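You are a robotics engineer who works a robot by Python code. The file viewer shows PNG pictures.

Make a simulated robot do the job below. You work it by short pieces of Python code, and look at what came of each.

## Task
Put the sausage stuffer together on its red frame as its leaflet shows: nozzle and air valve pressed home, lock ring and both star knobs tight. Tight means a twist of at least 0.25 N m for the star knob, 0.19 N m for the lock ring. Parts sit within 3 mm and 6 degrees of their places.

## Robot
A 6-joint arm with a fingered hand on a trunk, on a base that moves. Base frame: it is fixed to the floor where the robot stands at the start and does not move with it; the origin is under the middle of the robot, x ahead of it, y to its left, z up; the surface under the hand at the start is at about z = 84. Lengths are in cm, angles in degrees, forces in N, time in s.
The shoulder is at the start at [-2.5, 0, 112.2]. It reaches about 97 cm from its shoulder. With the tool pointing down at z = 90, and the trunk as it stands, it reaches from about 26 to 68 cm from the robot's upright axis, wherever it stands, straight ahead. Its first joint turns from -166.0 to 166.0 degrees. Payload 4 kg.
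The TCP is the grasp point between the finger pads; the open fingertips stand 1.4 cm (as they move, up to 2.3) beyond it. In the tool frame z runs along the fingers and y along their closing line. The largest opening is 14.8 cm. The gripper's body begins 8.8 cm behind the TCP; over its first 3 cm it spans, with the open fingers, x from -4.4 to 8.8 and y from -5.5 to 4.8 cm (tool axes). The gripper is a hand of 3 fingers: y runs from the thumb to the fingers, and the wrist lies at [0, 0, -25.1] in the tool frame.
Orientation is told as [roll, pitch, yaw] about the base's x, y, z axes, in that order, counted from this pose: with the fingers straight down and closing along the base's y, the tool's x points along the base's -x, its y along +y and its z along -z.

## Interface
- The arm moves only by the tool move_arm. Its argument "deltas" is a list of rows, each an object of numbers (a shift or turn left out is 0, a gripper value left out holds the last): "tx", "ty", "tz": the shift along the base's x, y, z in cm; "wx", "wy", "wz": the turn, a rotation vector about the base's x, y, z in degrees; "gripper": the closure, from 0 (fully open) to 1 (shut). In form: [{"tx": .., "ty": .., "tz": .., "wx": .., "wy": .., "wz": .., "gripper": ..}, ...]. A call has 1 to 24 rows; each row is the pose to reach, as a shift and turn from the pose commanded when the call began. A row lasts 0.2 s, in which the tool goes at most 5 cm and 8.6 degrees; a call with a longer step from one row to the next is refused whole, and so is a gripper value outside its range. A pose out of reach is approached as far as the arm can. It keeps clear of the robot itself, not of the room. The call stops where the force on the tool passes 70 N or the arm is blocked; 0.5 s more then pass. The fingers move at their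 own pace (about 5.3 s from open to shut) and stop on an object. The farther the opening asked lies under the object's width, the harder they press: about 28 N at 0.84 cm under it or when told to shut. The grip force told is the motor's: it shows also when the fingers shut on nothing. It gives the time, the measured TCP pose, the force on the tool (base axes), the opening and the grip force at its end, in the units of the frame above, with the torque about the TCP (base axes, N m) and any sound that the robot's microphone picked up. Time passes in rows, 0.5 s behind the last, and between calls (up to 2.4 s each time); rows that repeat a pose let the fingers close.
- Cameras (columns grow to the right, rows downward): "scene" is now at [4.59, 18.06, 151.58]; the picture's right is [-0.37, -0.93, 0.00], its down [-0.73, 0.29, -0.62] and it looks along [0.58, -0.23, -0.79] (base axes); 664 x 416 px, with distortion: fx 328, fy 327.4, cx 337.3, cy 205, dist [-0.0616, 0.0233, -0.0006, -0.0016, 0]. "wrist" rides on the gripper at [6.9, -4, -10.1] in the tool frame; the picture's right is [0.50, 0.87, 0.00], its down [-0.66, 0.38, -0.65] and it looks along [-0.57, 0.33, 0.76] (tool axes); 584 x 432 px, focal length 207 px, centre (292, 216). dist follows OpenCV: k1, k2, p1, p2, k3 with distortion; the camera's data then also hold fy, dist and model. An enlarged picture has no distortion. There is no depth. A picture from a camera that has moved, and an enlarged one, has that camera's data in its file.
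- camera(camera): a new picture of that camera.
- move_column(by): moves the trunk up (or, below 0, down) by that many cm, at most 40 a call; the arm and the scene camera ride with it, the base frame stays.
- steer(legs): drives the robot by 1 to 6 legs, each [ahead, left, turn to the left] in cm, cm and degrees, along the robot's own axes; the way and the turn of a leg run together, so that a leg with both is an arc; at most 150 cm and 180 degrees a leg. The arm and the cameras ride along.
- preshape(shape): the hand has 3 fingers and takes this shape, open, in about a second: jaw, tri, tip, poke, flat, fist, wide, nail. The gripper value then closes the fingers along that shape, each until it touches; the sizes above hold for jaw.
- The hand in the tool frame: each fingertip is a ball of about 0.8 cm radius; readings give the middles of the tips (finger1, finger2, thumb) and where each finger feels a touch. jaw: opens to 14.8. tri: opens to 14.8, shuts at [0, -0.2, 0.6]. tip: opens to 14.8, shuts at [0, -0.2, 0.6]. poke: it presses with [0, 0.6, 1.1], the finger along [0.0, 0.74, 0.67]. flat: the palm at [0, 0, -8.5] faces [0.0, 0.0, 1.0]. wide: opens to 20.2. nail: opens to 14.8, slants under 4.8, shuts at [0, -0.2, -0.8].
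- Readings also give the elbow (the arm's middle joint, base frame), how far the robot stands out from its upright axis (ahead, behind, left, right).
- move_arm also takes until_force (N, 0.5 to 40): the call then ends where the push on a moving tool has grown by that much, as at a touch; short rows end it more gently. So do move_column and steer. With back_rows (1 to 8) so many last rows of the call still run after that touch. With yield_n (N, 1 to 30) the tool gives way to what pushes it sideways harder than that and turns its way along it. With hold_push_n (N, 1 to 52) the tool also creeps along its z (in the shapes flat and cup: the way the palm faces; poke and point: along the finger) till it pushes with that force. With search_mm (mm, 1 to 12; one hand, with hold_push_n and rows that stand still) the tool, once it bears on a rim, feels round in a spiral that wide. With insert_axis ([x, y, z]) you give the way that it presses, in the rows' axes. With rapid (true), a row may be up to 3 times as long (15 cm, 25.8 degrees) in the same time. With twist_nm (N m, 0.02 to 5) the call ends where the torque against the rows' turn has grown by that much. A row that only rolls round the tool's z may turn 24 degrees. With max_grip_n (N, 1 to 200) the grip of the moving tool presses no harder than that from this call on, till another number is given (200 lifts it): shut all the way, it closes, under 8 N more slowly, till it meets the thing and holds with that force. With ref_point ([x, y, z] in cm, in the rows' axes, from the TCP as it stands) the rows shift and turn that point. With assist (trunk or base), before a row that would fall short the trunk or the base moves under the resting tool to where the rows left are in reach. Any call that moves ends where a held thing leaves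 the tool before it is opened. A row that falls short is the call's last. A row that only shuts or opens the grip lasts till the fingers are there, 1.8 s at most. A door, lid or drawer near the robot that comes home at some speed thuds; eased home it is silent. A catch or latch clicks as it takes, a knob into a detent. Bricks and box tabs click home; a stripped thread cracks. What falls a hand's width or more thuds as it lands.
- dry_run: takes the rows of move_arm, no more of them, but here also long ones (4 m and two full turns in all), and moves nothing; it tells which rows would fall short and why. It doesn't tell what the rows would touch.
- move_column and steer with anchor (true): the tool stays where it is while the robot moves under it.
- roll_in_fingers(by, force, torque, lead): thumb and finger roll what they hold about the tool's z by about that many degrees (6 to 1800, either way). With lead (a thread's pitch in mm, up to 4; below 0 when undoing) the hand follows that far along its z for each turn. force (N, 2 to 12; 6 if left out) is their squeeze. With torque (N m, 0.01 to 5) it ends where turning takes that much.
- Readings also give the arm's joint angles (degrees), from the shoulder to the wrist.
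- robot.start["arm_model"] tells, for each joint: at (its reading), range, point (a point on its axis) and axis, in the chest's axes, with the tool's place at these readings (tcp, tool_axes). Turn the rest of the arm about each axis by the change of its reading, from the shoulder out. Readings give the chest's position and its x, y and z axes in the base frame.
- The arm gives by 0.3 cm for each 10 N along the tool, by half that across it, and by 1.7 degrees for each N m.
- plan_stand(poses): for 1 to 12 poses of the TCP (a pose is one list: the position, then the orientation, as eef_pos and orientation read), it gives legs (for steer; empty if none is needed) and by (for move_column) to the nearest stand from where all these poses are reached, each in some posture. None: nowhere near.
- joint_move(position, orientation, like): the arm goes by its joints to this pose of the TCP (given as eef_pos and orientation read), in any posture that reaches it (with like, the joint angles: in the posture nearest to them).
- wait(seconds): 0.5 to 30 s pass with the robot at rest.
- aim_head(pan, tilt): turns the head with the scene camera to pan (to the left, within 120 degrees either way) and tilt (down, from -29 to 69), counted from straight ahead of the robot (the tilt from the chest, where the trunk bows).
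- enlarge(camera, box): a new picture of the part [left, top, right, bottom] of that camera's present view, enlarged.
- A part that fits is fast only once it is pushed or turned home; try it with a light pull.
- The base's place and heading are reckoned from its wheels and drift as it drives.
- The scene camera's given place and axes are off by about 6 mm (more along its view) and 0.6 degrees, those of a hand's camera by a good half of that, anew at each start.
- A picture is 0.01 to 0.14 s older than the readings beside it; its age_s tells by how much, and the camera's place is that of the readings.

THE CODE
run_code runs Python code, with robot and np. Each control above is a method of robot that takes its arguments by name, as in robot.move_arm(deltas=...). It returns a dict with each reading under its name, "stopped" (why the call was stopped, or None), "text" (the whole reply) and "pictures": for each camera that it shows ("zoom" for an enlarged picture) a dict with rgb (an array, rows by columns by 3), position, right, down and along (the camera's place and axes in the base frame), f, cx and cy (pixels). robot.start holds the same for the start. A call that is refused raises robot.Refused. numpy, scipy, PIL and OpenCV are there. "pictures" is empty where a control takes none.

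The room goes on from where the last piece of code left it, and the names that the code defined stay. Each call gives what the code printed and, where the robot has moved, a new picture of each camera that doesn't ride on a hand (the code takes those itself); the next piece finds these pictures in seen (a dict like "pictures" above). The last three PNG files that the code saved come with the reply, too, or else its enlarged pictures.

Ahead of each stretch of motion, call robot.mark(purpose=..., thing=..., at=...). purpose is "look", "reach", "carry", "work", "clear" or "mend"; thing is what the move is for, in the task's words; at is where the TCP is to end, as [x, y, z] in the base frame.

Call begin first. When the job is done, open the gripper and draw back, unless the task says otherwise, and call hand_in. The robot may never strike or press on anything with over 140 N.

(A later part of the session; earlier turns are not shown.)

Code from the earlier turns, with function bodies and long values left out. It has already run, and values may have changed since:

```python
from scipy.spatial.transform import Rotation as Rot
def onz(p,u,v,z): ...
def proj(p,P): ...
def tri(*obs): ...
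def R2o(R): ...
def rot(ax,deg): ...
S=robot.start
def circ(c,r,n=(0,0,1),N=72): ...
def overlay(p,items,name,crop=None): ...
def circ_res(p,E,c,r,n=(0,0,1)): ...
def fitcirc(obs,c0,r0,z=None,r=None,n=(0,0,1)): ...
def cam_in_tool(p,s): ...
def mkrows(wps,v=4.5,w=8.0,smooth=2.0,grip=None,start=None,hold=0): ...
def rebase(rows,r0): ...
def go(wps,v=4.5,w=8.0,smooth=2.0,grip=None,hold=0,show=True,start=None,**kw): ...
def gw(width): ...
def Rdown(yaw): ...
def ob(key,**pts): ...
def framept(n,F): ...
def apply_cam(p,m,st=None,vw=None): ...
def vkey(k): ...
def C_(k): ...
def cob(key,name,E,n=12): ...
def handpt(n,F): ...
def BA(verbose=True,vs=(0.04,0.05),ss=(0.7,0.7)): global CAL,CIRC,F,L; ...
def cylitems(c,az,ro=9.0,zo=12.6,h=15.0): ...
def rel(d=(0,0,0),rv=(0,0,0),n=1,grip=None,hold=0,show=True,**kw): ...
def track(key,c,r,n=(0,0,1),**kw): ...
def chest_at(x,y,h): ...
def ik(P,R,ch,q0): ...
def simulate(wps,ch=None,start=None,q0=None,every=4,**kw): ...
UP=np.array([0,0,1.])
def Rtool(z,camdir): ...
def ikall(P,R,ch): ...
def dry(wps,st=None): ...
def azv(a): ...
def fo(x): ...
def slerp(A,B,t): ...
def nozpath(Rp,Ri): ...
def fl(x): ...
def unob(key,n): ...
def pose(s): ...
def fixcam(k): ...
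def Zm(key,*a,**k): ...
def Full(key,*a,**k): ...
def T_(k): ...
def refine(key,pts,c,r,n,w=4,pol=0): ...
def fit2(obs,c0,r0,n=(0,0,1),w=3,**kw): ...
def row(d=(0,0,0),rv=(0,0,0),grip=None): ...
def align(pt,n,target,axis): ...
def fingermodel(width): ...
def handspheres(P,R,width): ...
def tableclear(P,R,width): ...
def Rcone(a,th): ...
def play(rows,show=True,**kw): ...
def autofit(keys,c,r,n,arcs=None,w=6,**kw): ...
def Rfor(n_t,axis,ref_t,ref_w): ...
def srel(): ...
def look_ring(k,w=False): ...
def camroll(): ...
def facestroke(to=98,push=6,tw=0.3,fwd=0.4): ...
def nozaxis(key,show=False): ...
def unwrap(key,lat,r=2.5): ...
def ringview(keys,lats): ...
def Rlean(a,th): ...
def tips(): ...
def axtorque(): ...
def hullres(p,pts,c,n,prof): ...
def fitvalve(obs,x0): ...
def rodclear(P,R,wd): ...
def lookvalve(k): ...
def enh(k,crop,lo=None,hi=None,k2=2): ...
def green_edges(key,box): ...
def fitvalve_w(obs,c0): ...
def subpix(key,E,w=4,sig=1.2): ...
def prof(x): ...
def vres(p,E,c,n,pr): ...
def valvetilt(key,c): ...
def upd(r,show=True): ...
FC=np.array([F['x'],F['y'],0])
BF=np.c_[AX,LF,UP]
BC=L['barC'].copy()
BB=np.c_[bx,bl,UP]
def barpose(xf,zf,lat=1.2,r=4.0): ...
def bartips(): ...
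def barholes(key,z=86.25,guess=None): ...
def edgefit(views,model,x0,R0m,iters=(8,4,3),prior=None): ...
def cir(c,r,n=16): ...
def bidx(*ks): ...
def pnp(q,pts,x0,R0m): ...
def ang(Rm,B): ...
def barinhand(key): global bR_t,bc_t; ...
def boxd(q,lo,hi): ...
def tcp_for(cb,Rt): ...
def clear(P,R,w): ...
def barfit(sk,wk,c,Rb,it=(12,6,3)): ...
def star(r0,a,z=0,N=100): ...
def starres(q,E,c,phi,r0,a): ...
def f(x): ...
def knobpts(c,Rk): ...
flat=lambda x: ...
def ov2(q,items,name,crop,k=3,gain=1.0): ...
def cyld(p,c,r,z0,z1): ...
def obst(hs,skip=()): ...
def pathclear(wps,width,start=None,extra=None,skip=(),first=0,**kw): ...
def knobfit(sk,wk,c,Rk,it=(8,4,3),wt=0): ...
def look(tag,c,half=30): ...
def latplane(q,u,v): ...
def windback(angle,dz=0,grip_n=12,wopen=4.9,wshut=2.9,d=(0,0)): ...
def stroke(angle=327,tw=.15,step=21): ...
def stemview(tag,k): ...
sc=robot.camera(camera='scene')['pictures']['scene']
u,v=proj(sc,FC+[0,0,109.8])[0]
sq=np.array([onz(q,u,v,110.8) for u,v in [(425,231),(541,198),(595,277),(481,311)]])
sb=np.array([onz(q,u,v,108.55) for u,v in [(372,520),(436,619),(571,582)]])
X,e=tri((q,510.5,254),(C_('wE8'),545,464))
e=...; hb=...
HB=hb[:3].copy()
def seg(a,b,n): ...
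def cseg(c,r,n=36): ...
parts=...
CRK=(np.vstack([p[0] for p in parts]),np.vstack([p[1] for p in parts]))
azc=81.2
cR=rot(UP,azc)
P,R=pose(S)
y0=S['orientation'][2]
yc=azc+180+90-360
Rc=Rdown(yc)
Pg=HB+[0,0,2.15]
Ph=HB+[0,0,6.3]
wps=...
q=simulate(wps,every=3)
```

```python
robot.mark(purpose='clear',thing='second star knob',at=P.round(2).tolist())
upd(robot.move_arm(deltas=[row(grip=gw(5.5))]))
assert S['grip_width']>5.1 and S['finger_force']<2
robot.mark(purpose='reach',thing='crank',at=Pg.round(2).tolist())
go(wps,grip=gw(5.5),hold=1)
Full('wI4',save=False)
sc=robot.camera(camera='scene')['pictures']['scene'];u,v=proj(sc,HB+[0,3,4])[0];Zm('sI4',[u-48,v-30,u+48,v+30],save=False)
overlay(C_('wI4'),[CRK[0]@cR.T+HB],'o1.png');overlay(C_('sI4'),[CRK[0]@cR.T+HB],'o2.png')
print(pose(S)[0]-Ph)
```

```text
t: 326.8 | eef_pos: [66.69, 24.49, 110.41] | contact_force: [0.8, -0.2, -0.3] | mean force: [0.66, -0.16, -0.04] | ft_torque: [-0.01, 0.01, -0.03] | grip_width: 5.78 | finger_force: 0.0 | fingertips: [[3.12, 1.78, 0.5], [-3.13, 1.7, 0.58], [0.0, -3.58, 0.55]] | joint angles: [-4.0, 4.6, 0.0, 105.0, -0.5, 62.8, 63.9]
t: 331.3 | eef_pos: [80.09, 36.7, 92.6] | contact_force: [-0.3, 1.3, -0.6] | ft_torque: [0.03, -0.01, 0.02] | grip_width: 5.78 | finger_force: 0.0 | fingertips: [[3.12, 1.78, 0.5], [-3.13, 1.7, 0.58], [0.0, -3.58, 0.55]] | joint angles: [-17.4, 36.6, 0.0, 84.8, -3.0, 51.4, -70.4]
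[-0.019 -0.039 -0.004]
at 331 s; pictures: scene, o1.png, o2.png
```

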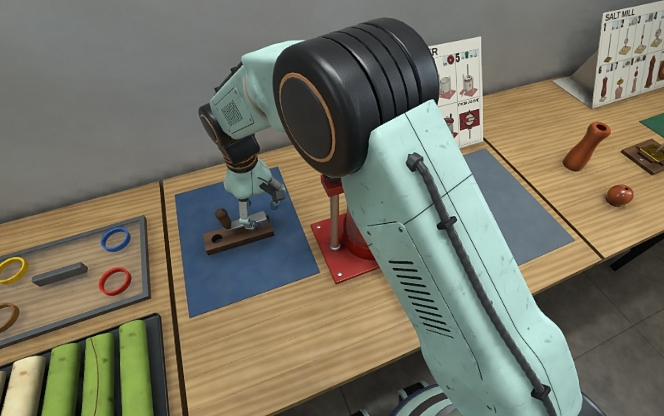

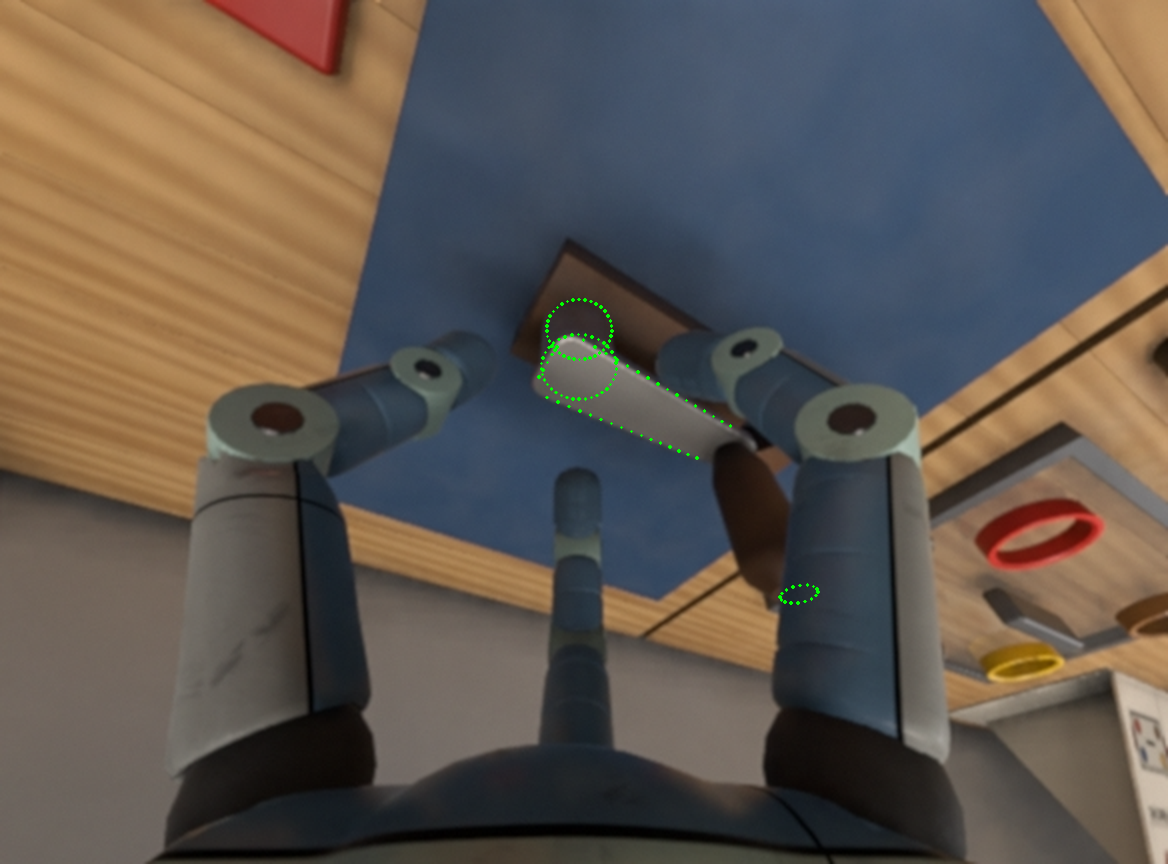

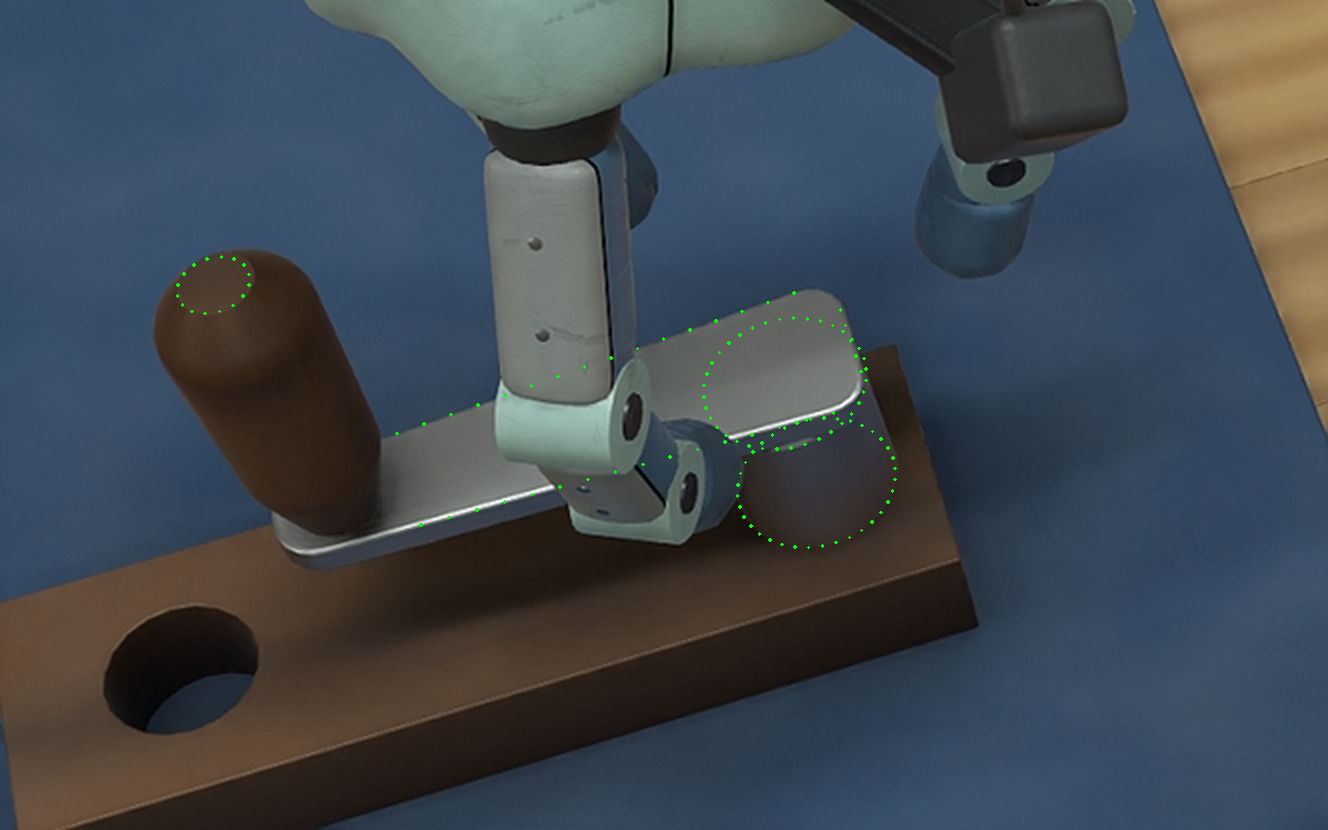

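```python
go([(HB+[0,0,2.35],Rc)],v=1.6,smooth=1,grip=gw(5.0))
assert abs(S['contact_force'][2])<2.5
g=gw(1.8)
upd(robot.move_arm(deltas=[row(grip=g)]*2,max_grip_n=22))
P,R=pose(S);cc_t=R.T@(HB-P);cR_t=R.T@cR;print(cc_t)
assert 2.3<S['grip_width']<3.1 and S['finger_force']>10
robot.mark(purpose='carry',thing='crank',at=[round(FC[0],2),round(FC[1],2),110.9])
upd(robot.move_arm(deltas=[row((0,0,z),grip=g) for z in (.3,.8,1.5,2.3,3.2,4.0)]))
P,R=pose(S);cc=P+R@cc_t;cR1=R@cR_t
Zm('wI5',[200,120,440,298],cam='wrist',save=False)
sc=robot.camera(camera='scene')['pictures']['scene'];u,v=proj(sc,HB+[0,3,6])[0];Zm('sI5',[u-48,v-30,u+48,v+30],save=False)
overlay(C_('wI5'),[CRK[0]@cR1.T+cc],'o1.png');overlay(C_('sI5'),[CRK[0]@cR1.T+cc,[L[k] for k in ('blkBL','blkBR','blkFL','blkFR')]],'o2.png')
```

```text
t: 332.6 | eef_pos: [80.2, 36.83, 88.65] | contact_force: [0.6, 0.3, 0.7] | ft_torque: [0.0, -0.02, 0.0] | grip_width: 5.03 | finger_force: 0.1 | fingertips: [[2.98, 1.65, 0.62], [-2.85, 1.7, 0.62], [-0.01, -3.32, 0.54]] | joint angles: [-17.2, 40.2, 0.0, 85.5, -3.1, 46.8, -70.7]
t: 334.0 | eef_pos: [80.22, 36.77, 88.63] | contact_force: [-0.4, -0.1, -1.1] | mean force: [0.09, 0.14, -0.16] | ft_torque: [0.0, 0.01, 0.01] | grip_width: 2.42 | finger_force: 13.9 | fingertips: [[1.69, 0.92, 0.63], [-1.47, 0.89, 0.47], [-0.02, -1.93, 0.5]] | touch: [[1.33, 0.68, 0.54], [-1.12, 0.6, 0.48], [0.16, -1.38, 0.59]] | joint angles: [-17.2, 40.3, 0.0, 85.5, -3.1, 46.8, -70.6]
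[ 0.079 -0.017  2.256]
t: 335.5 | eef_pos: [79.96, 36.85, 92.65] | contact_force: [0.4, 0.0, -0.8] | ft_torque: [-0.07, -0.01, 0.01] | grip_width: 2.4 | finger_force: 20.2 | fingertips: [[1.7, 1.02, 0.47], [-1.47, 0.89, 0.47], [-0.02, -1.93, 0.5]] | touch: [[1.37, 0.63, 0.5], [-1.08, 0.66, 0.54], [0.08, -1.39, 0.62]] | joint angles: [-17.5, 36.4, 0.0, 85.3, -3.1, 50.8, -70.5]
at 336 s; pictures: scene, o1.png, o2.png
```

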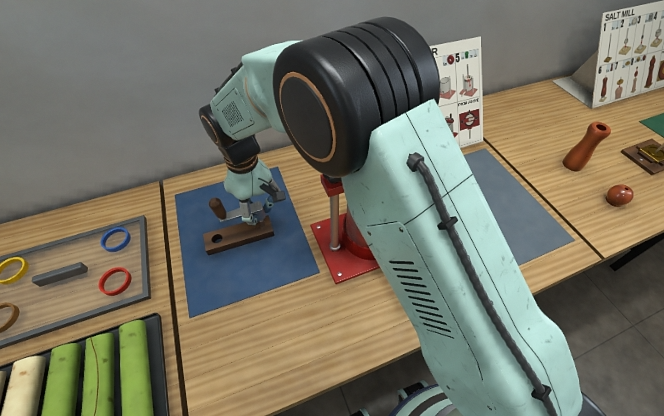

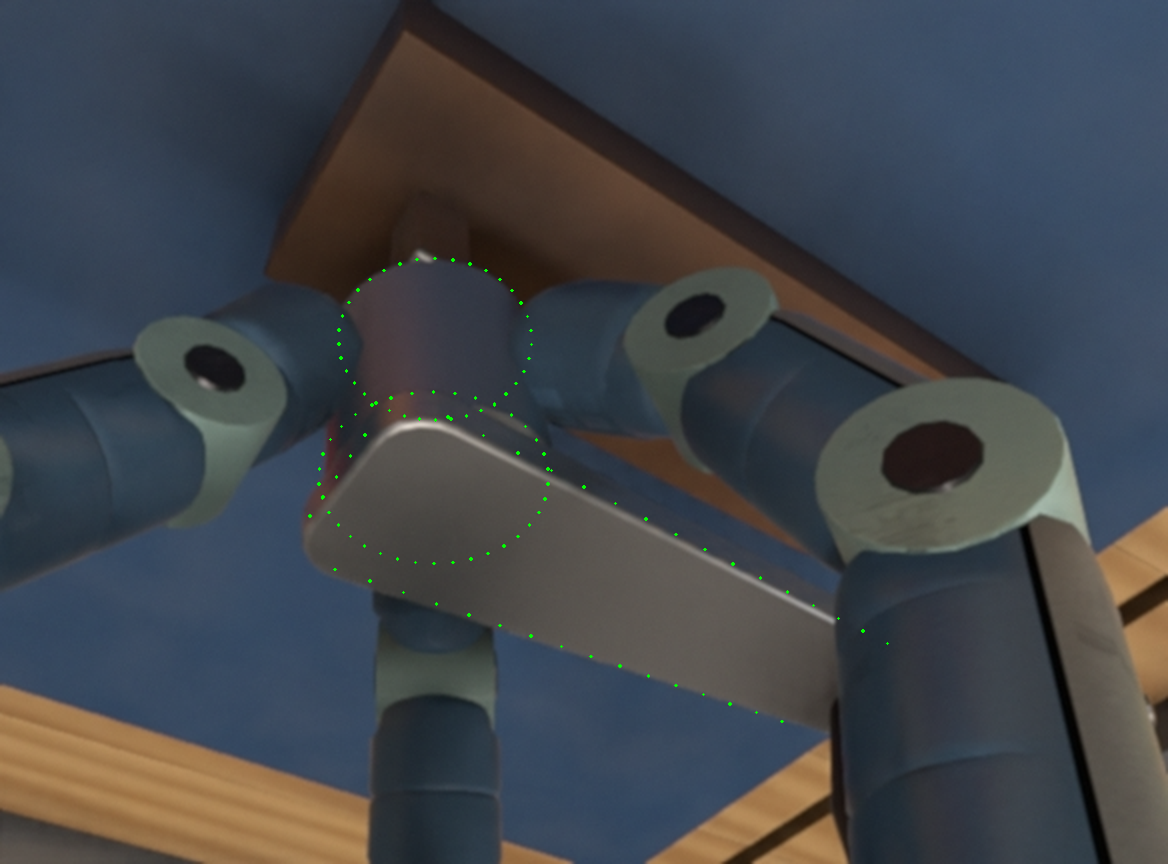

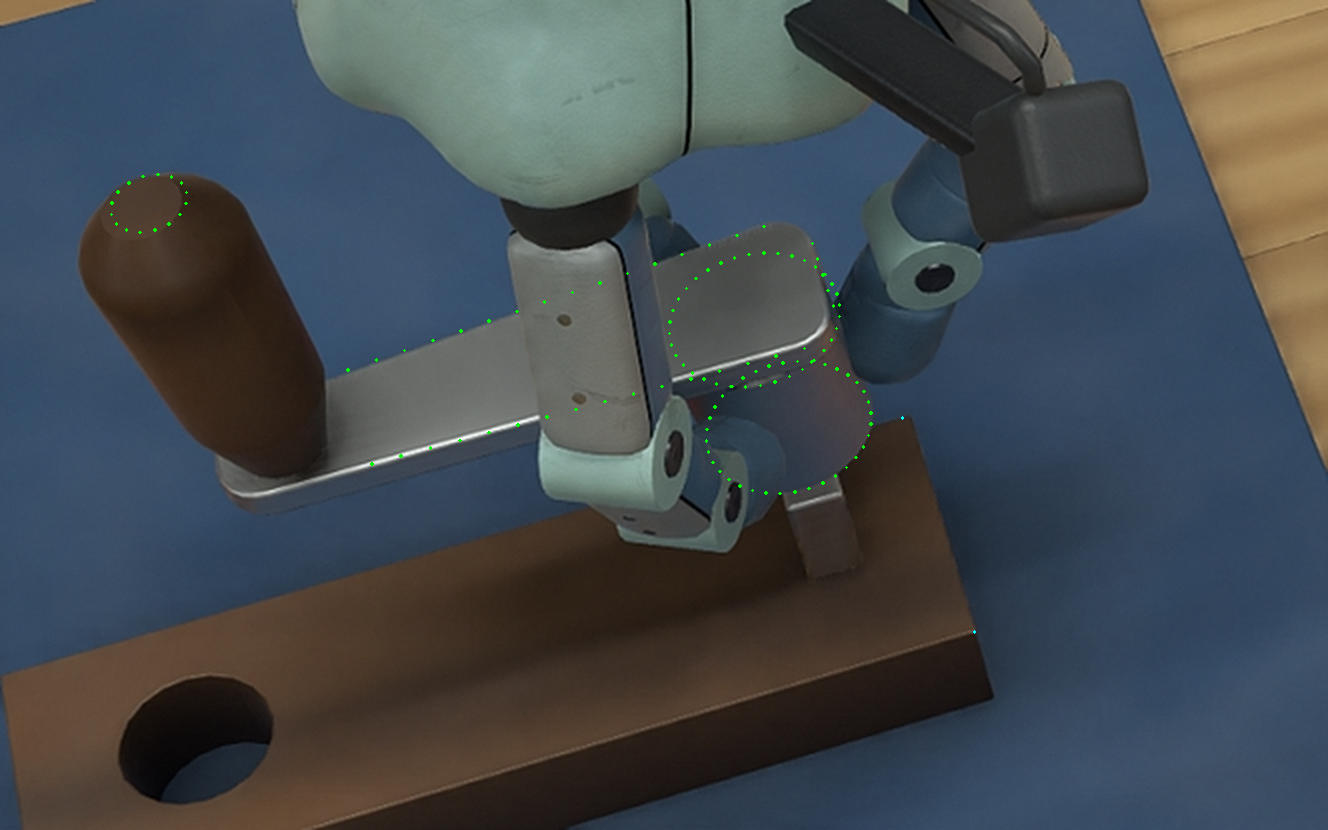

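```python
P,R=pose(S)
ROD=FC+BF@[.05,0,110.8]
cRf=rot(UP,-99.3);Rf=cRf@cR_t.T;Ph=ROD+[0,0,1.2]-Rf@cc_t
CX=np.array([[0,0,1.0,1.7]]+[[x,0,3.3,1.3] for x in (2,4,6,7.8)]+[[7.8,0,z,1.3] for z in (5,7,8.6)]);CX[:,:3]=CX[:,:3]@cR_t.T+cc_t
def Ry(a): return rot(UP,a)@R
wps=[(P+[-.5,-1,8],Ry(-35)),((76,28.5,110.5),Ry(-95)),((69.5,19,115.6),Ry(-150)),(Ph+[.3,.2,1.0],Ry(-177)),(Ph,Rf)]
pathclear(wps,2.5,extra=CX,v=4.5,smooth=2.5);q=simulate(wps,smooth=2.5)
```

```text
26 {'arm': (0.1, 0), 'blk': (3.7, 0), 'grip': (-1.3, 0), 'bar': (2.8, 25), 'rod': (0.5, 25), 'cyl': (8.3, 25), 'posttL': (5.8, 16), 'studtL': (2.2, 17), 'posttR': (7.5, 25), 'studtR': (3.2, 25)}
0 [80.  36.8 93. ] [-17.  36.  85.  -3.  51. -69.] 0.0 wrist [ 80.  37. 118.] elbow [ 51.  31. 137.]
4 [79.6 36.  99.2] [-17.  31.  84.  -3.  58. -43.] 0.0 wrist [ 80.  36. 124.] elbow [ 49.  31. 139.]
8 [ 78.1  32.8 104.7] [-14.  24.  85.  -2.  63. -15.] 0.0 wrist [ 78.  33. 130.] elbow [ 46.  29. 142.]
12 [ 76.2  29.  109.7] [-10.  19.  86.  -2.  68.  11.] 0.0 wrist [ 76.  29. 135.] elbow [ 43.  28. 144.]
16 [ 72.9  24.  112.9] [-4. 12. 89. -1. 70. 36.] 0.0 wrist [ 73.  24. 138.] elbow [ 39.  26. 146.]
20 [ 69.1  18.8 115.4] [ 3.  7. 93.  0. 72. 59.] 0.0 wrist [ 69.  19. 140.] elbow [ 36.  26. 147.]
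24 [ 65.2  15.6 114.6] [  9.   3. 100.   1.  69.  80.] 0.0 wrist [ 65.  16. 140.] elbow [ 33.  26. 148.]
25 [ 65.   15.5 114.3] [  9.   3. 101.   1.  69.  81.] 0.0 wrist [ 65.  15. 139.] elbow [ 33.  26. 148.]
rows 26 worst 0.0 max dq 7.5
at 336 s; pictures: none, as the robot has not moved
```

```python
go(wps,smooth=2.5,hold=1,grip=g)
P,R=pose(S);cc=P+R@cc_t;cR1=R@cR_t
Zm('wI6',[200,120,440,298],cam='wrist',save=False)
sc=robot.camera(camera='scene')['pictures']['scene'];u,v=proj(sc,cc+[0,-3,3])[0];Zm('sI6',[u-64,v-40,u+64,v+40],save=False)
u,v=proj(sc,cc)[0];Zm('sI6b',[u-28,v-17.5,u+28,v+17.5],save=False)
SQ=np.vstack([seg(a,b,6)[0] for a,b in [((.47,.47,0),(.47,-.47,0)),((.47,-.47,0),(-.47,-.47,0)),((-.47,-.47,0),(-.47,.47,0)),((-.47,.47,0),(.47,.47,0))]])@rot(UP,-9.3).T
SQ2=np.vstack([SQ+ROD,SQ+ROD-[0,0,2.25]])
overlay(C_('wI6'),[CRK[0]@cR1.T+cc,SQ2],'o1.png');overlay(C_('sI6'),[CRK[0]@cR1.T+cc,SQ2],'o2.png');overlay(C_('sI6b'),[CRK[0]@cR1.T+cc,SQ2],'o3.png')
print(cc-ROD,ang(cR1,cRf))
```

```text
t: 341.4 | eef_pos: [65.27, 15.44, 114.24] | contact_force: [0.3, 0.2, -2.2] | ft_torque: [0.05, -0.07, -0.01] | grip_width: 2.4 | finger_force: 20.2 | fingertips: [[1.67, 1.04, 0.51], [-1.47, 0.89, 0.47], [-0.02, -1.93, 0.5]] | touch: [[1.33, 0.73, 0.44], [-1.14, 0.52, 0.51], [0.12, -1.46, 0.55]] | joint angles: [8.9, 3.2, 0.0, 100.2, 1.1, 69.1, 81.3]
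[ 0.227 -0.05   1.225] [-0.16 -0.05  0.26]
at 341 s; pictures: scene, o1.png, o2.png, o3.png
```

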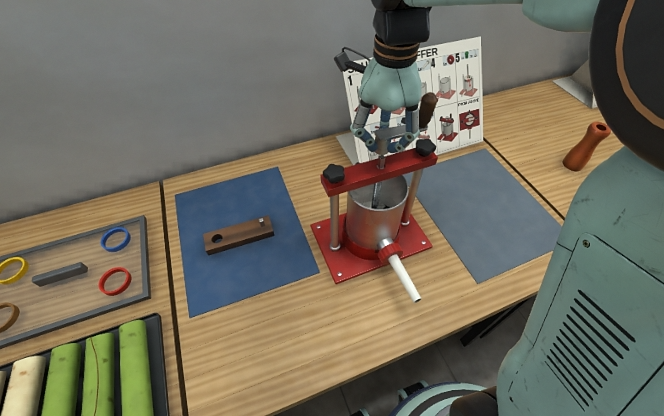

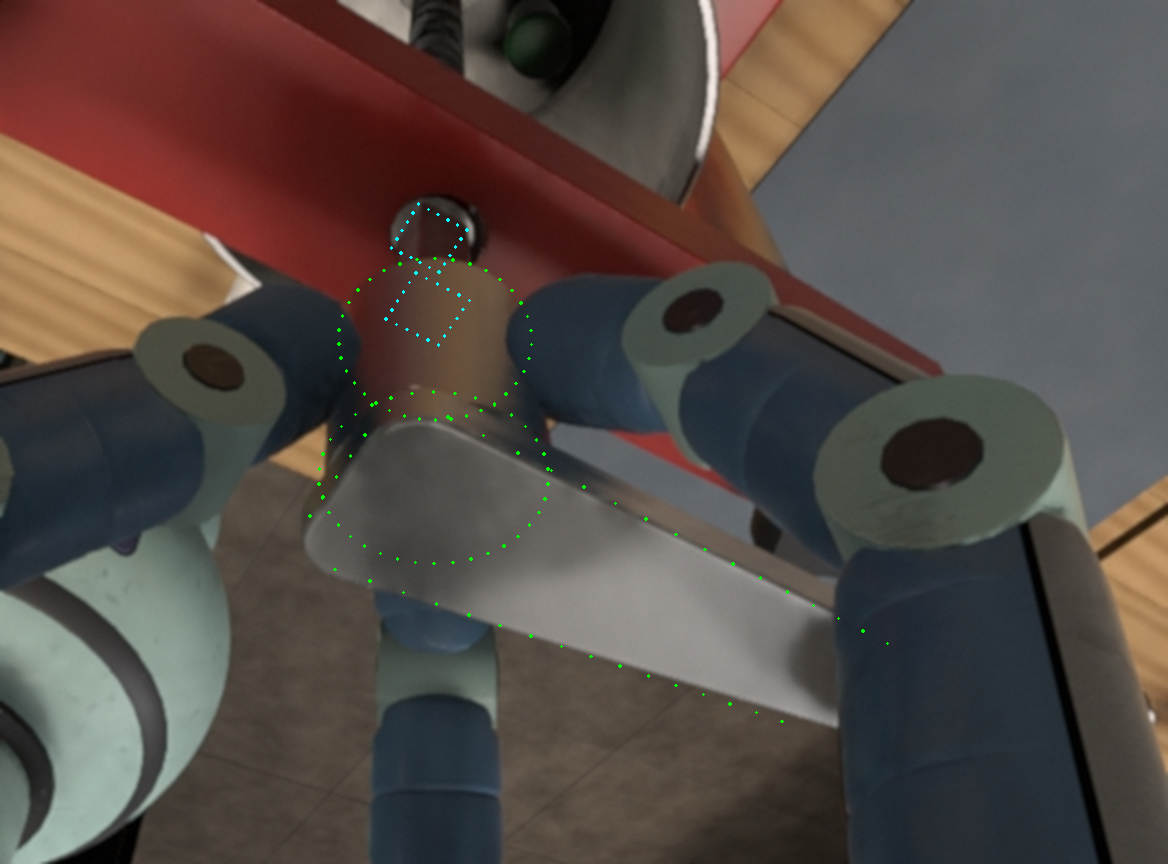

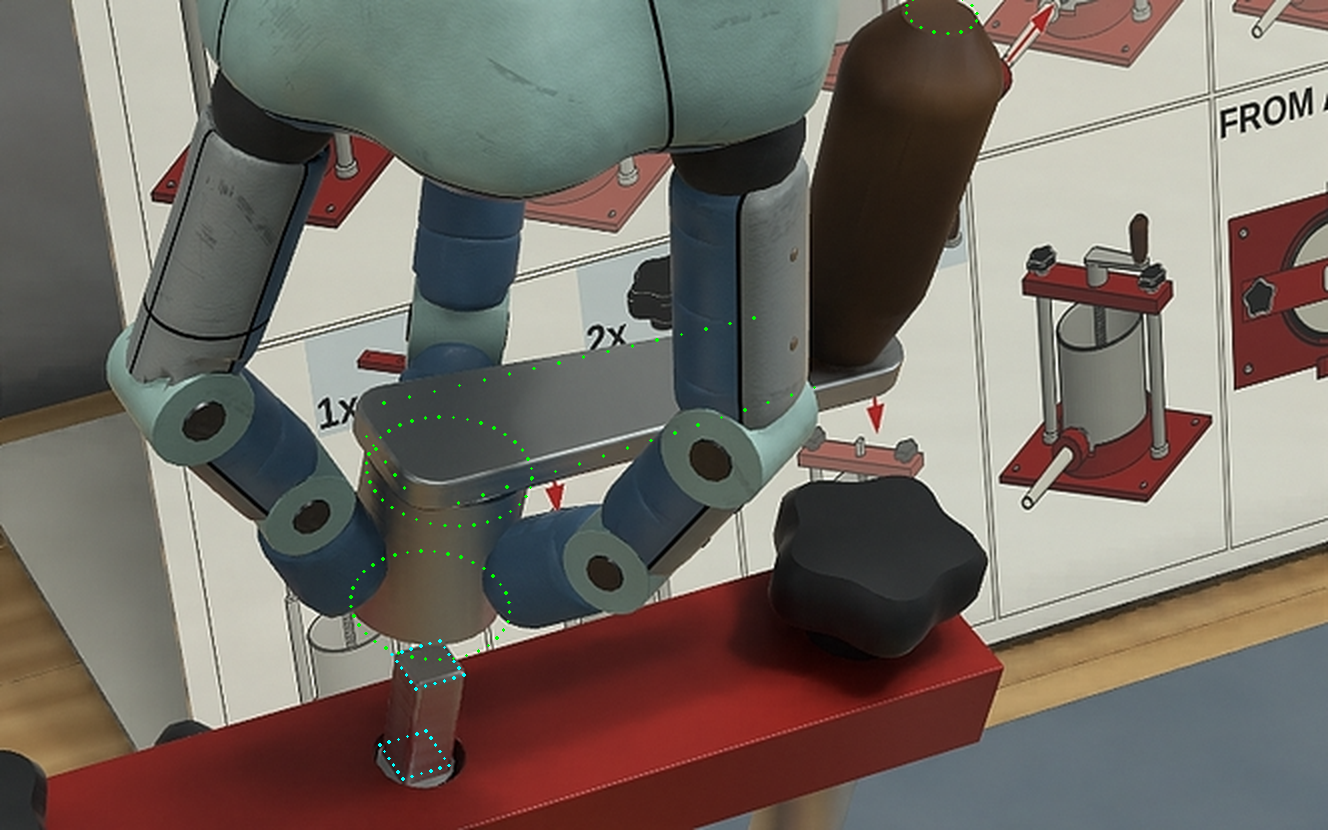

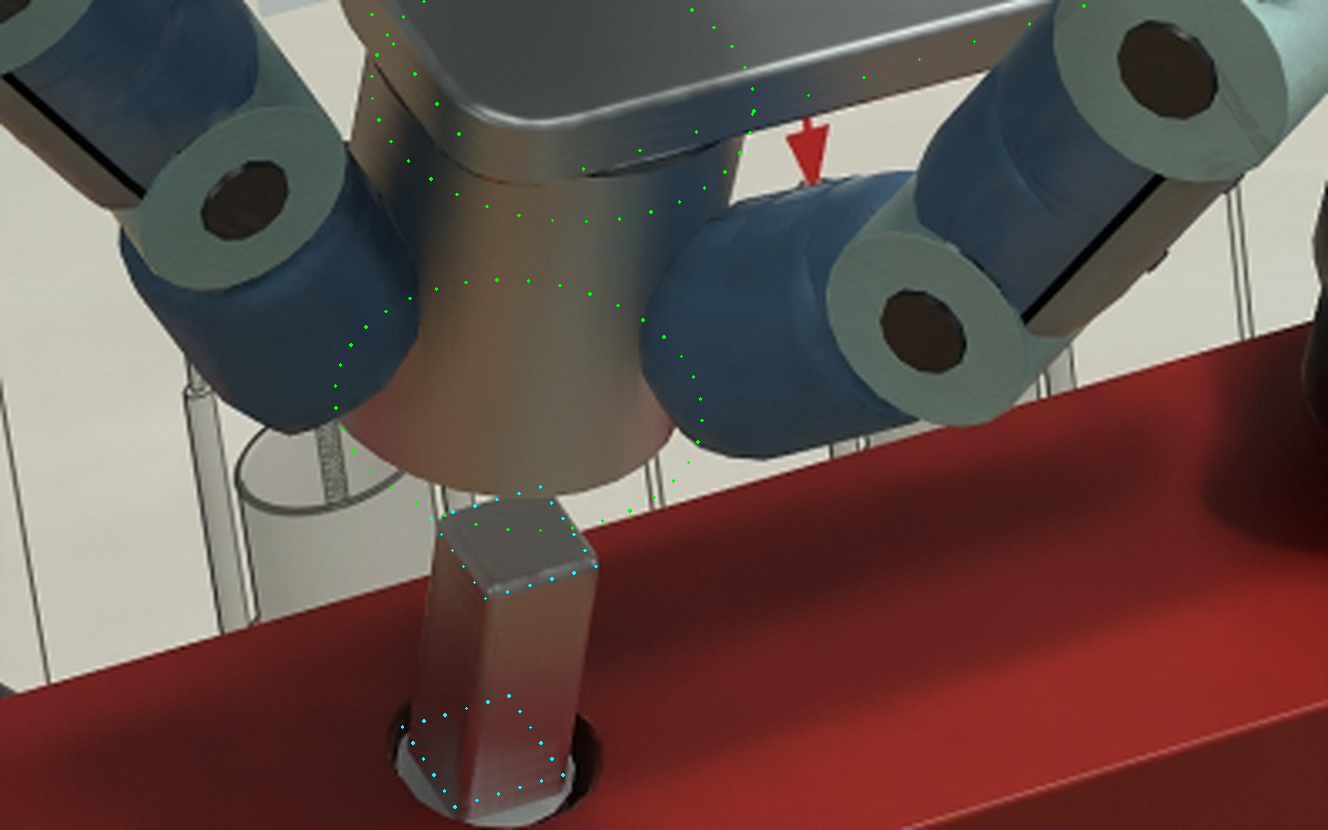

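```python
qs,qw,qs2=C_('sI6b'),C_('wI6'),C_('sI6')
Es=np.array([(345,430),(385,462),(440,485),(510,496),(570,493),(625,476),(660,452),(674,432)],float)
Ew=np.array([(347,300),(365,282),(398,264),(435,258),(470,264),(500,281),(519,302)],float)
hb2,e=fitcirc([(qs,Es),(qw,Ew)],cc,1.37);print('hub bottom',(hb2[:3]-ROD).round(2),hb2[3].round(2),e)
hb3,e=fitcirc([(qs,Es),(qw,Ew)],cc,1.37,r=1.37);print('hub bottom',(hb3[:3]-ROD).round(2),e)
X,e=tri((qs,518,541),(C_('wE8'),545,464));print('rod top',(X-ROD).round(2),e)
n3,s3=latplane(qw,432,236);n1,s1=latplane(qs,518,541);xy=np.linalg.solve([n1,n3],[s1,s3]);print('rod by planes',xy-ROD[:2])
def lineaz(q,a,b,z):
    d=onz(q,*b,z)-onz(q,*a,z);return np.degrees(np.arctan2(d[1],d[0]))
zt=hb2[2]+3.55
print('arm az wrist',lineaz(qw,(345,574),(830,722),zt),lineaz(qw,(470,430),(830,609),zt),'bar',lineaz(qw,(0,133),(205,235),108.5),lineaz(qw,(258,0),(700,255),108.5))
print('arm az scene',lineaz(qs2,(385,385),(670,337),zt),lineaz(qs2,(460,481),(880,372),zt),'bar',lineaz(qs2,(50,778),(765,573),108.5))
ov2(qw,[circ(hb2[:3],hb2[3]),SQ2],'o1.png',(300,150,600,400),k=3.4,gain=1.5)
```

```text
hub bottom [0.35 0.03 1.5 ] 1.39 0.010262584352839
hub bottom [0.36 0.02 1.47] 0.007487537858847593
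rod top [ 0.03 -0.05 -0.07] [0.03, 0.03]
rod by planes [ 0.011 -0.05 ]
arm az wrist -93.6060485208237 -101.17094570985499 bar -99.8668551128172 -99.07402968986072
arm az scene -106.68098414957107 -100.33915179624111 bar -99.39895612161294
at 341 s; pictures: o1.png
```

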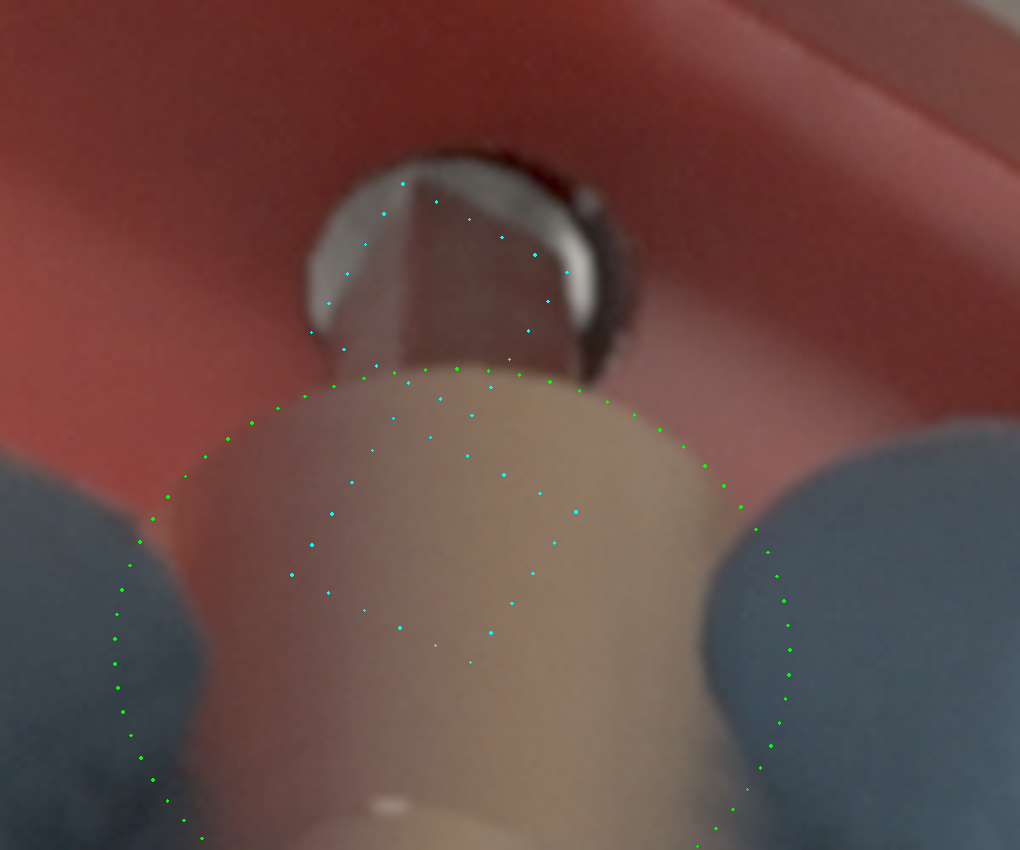

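```python
c0=hb2[:3];R0c=rot(UP,-100.1)@rot([0,1,0],3.0)
# visible model points
Pm=CRK[0];ii=np.arange(len(Pm))
def near(q,E,X,ids,tol):
    uv=proj(q,X[ids]);return ids[[np.min(np.linalg.norm(E-u,axis=1))<tol for u in uv]]
X=Pm@R0c.T+c0;hubids=ii[53:89]
iw=np.r_[0:14,17:32,32:37,near(qw,Ew,X,hubids,22)]
is2=np.r_[0:11,32:37,37:53];is1=np.r_[near(qs,Es,X,hubids,40)]
cc,cR1,e,n=edgefit([(qw,'wI6',iw),(qs2,'sI6',is2),(qs,'sI6b',is1)],CRK,c0,R0c,iters=(10,6,4))
print((cc-ROD).round(2),ang(cR1,cRf),e,n)
overlay(qw,[CRK[0]@cR1.T+cc,SQ2],'o1.png');overlay(qs2,[CRK[0]@cR1.T+cc,SQ2],'o2.png');overlay(qs,[CRK[0]@cR1.T+cc,SQ2],'o3.png')
```

```text
[0.37 0.07 1.47] [0.47 3.23 0.16] 0.98 66
at 341 s; pictures: o1.png, o2.png, o3.png
```

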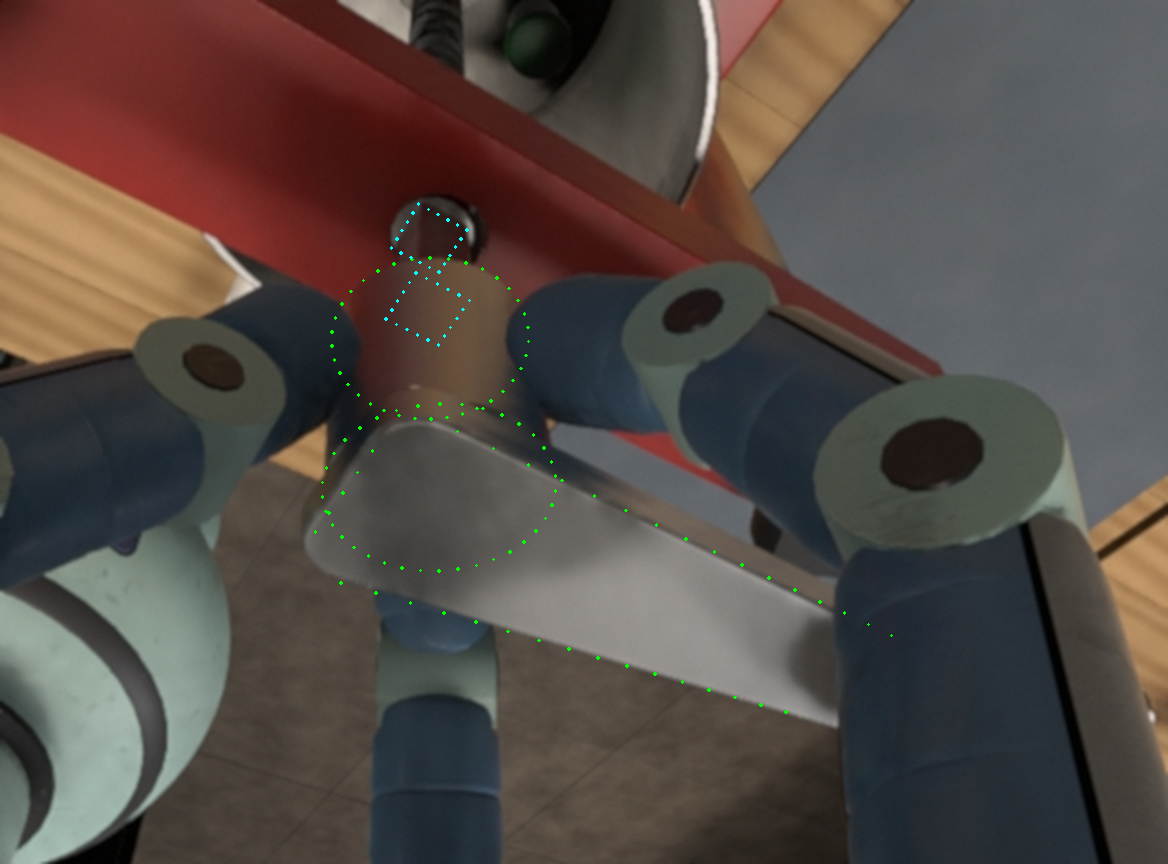

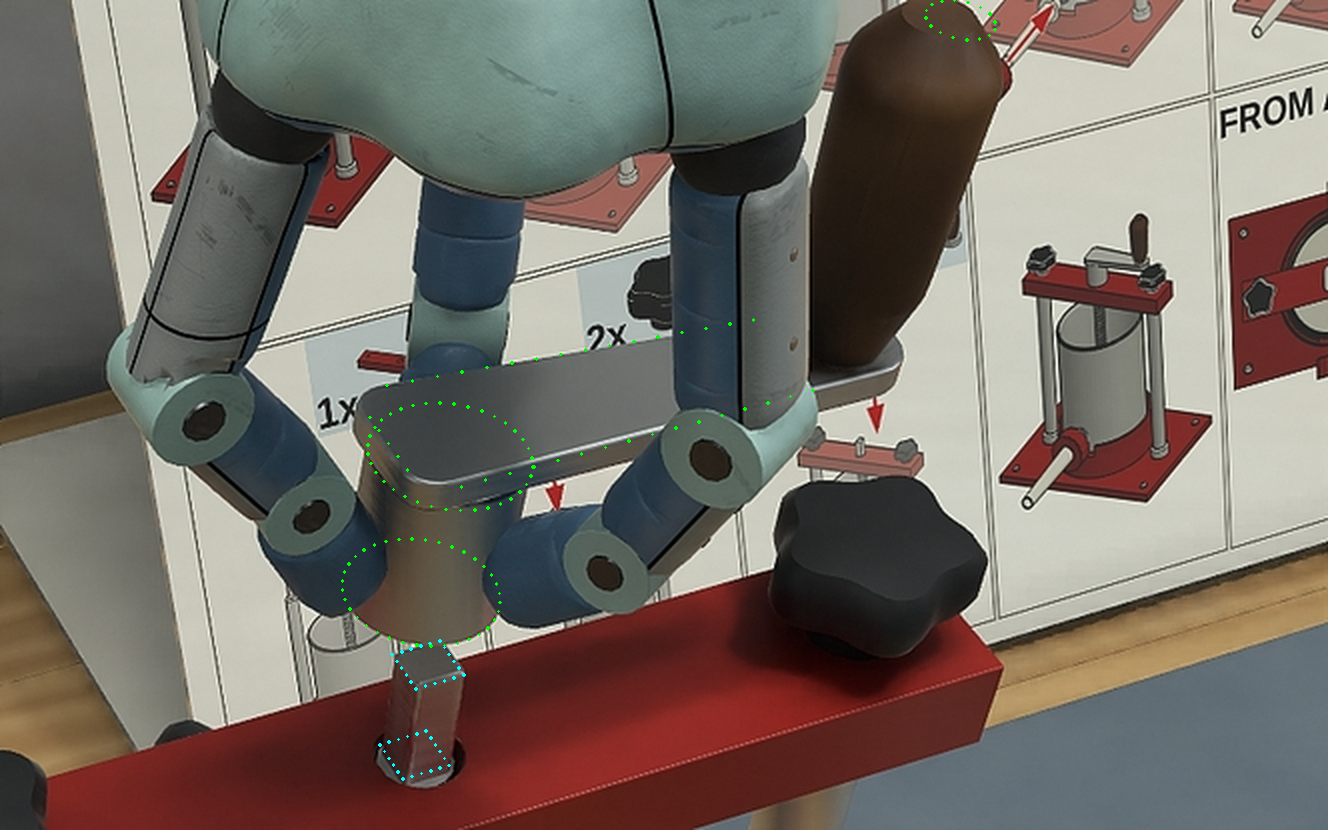

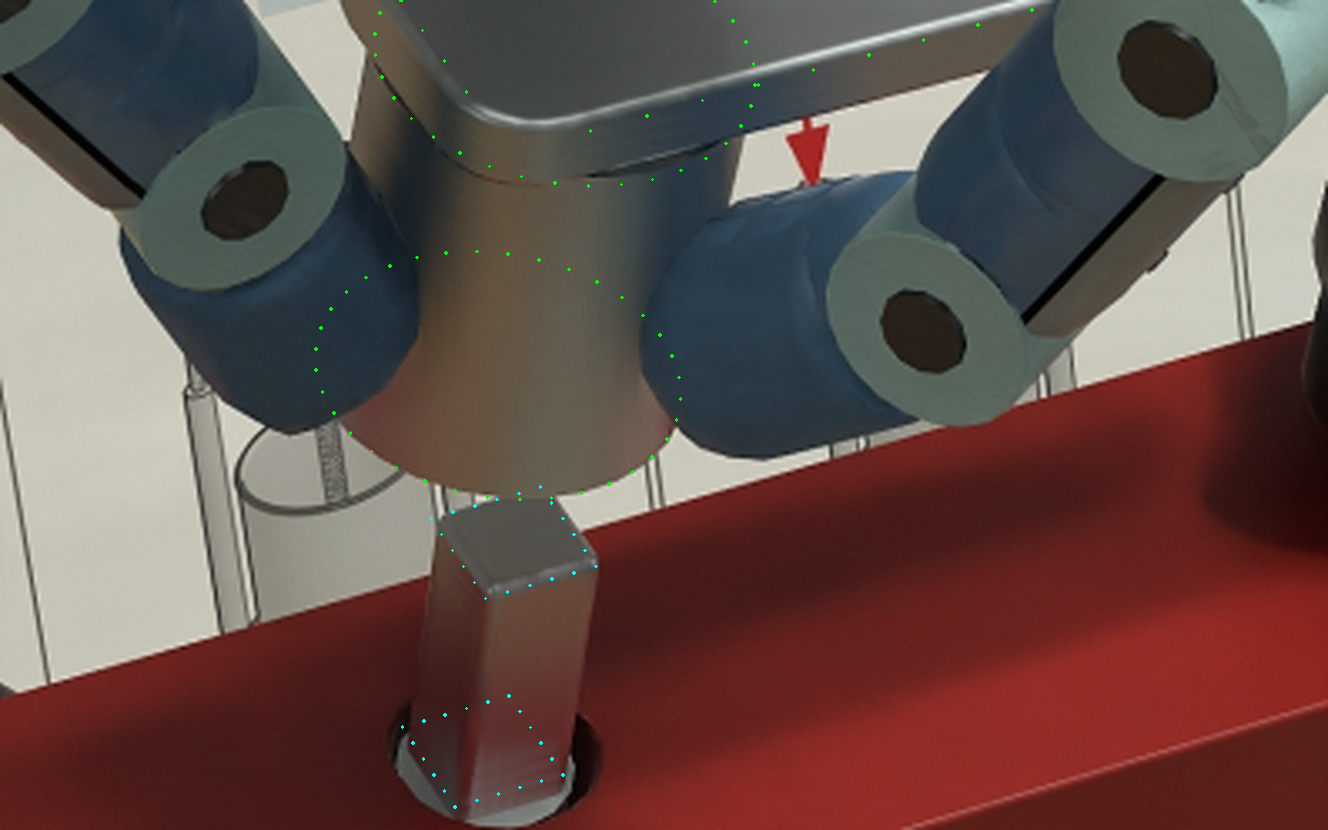

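```python
P,R=pose(S)
rv=-2.6*cRf[:,1]+0.3*UP;Rm=Rot.from_rotvec(np.radians(rv)).as_matrix()
pt=hb2[:3];d=pt+np.array([-.31,-.08,0])+Rm@(P-pt)-P;print(d)
upd(robot.move_arm(deltas=[row(d*.5+[0,0,-.4],rv*.5),row(d+[0,0,-.8],rv),row(d+[0,0,-1.0],rv)]))
P,R=pose(S)
Zm('wI7',[200,120,440,298],cam='wrist',save=False)
u,v=proj(sc,ROD)[0];Zm('sI7',[u-28,v-21.5,u+28,v+13.5],save=False)
c1=ROD+[0.02,-.05,.5]
ov2(C_('wI7'),[circ(c1,1.39),circ(c1+[0,0,3],1.39),SQ2],'o1.png',(280,160,600,520),k=2.8,gain=1.5);overlay(C_('sI7'),[circ(c1,1.39),circ(c1+[0,0,3],1.39),SQ2],'o2.png')
```

```text
[-0.295  0.008  0.003]
t: 342.4 | eef_pos: [64.89, 15.49, 113.3] | contact_force: [0.0, 0.7, -1.3] | ft_torque: [0.05, -0.02, 0.0] | grip_width: 2.4 | finger_force: 20.2 | fingertips: [[1.67, 1.04, 0.51], [-1.47, 0.89, 0.47], [-0.02, -1.93, 0.5]] | touch: [[1.24, 0.73, 0.54], [-1.19, 0.59, 0.5], [0.11, -1.41, 0.6]] | joint angles: [7.3, 2.9, 0.0, 102.2, -2.1, 67.0, 84.0]
at 342 s; pictures: scene, o1.png, o2.png
```

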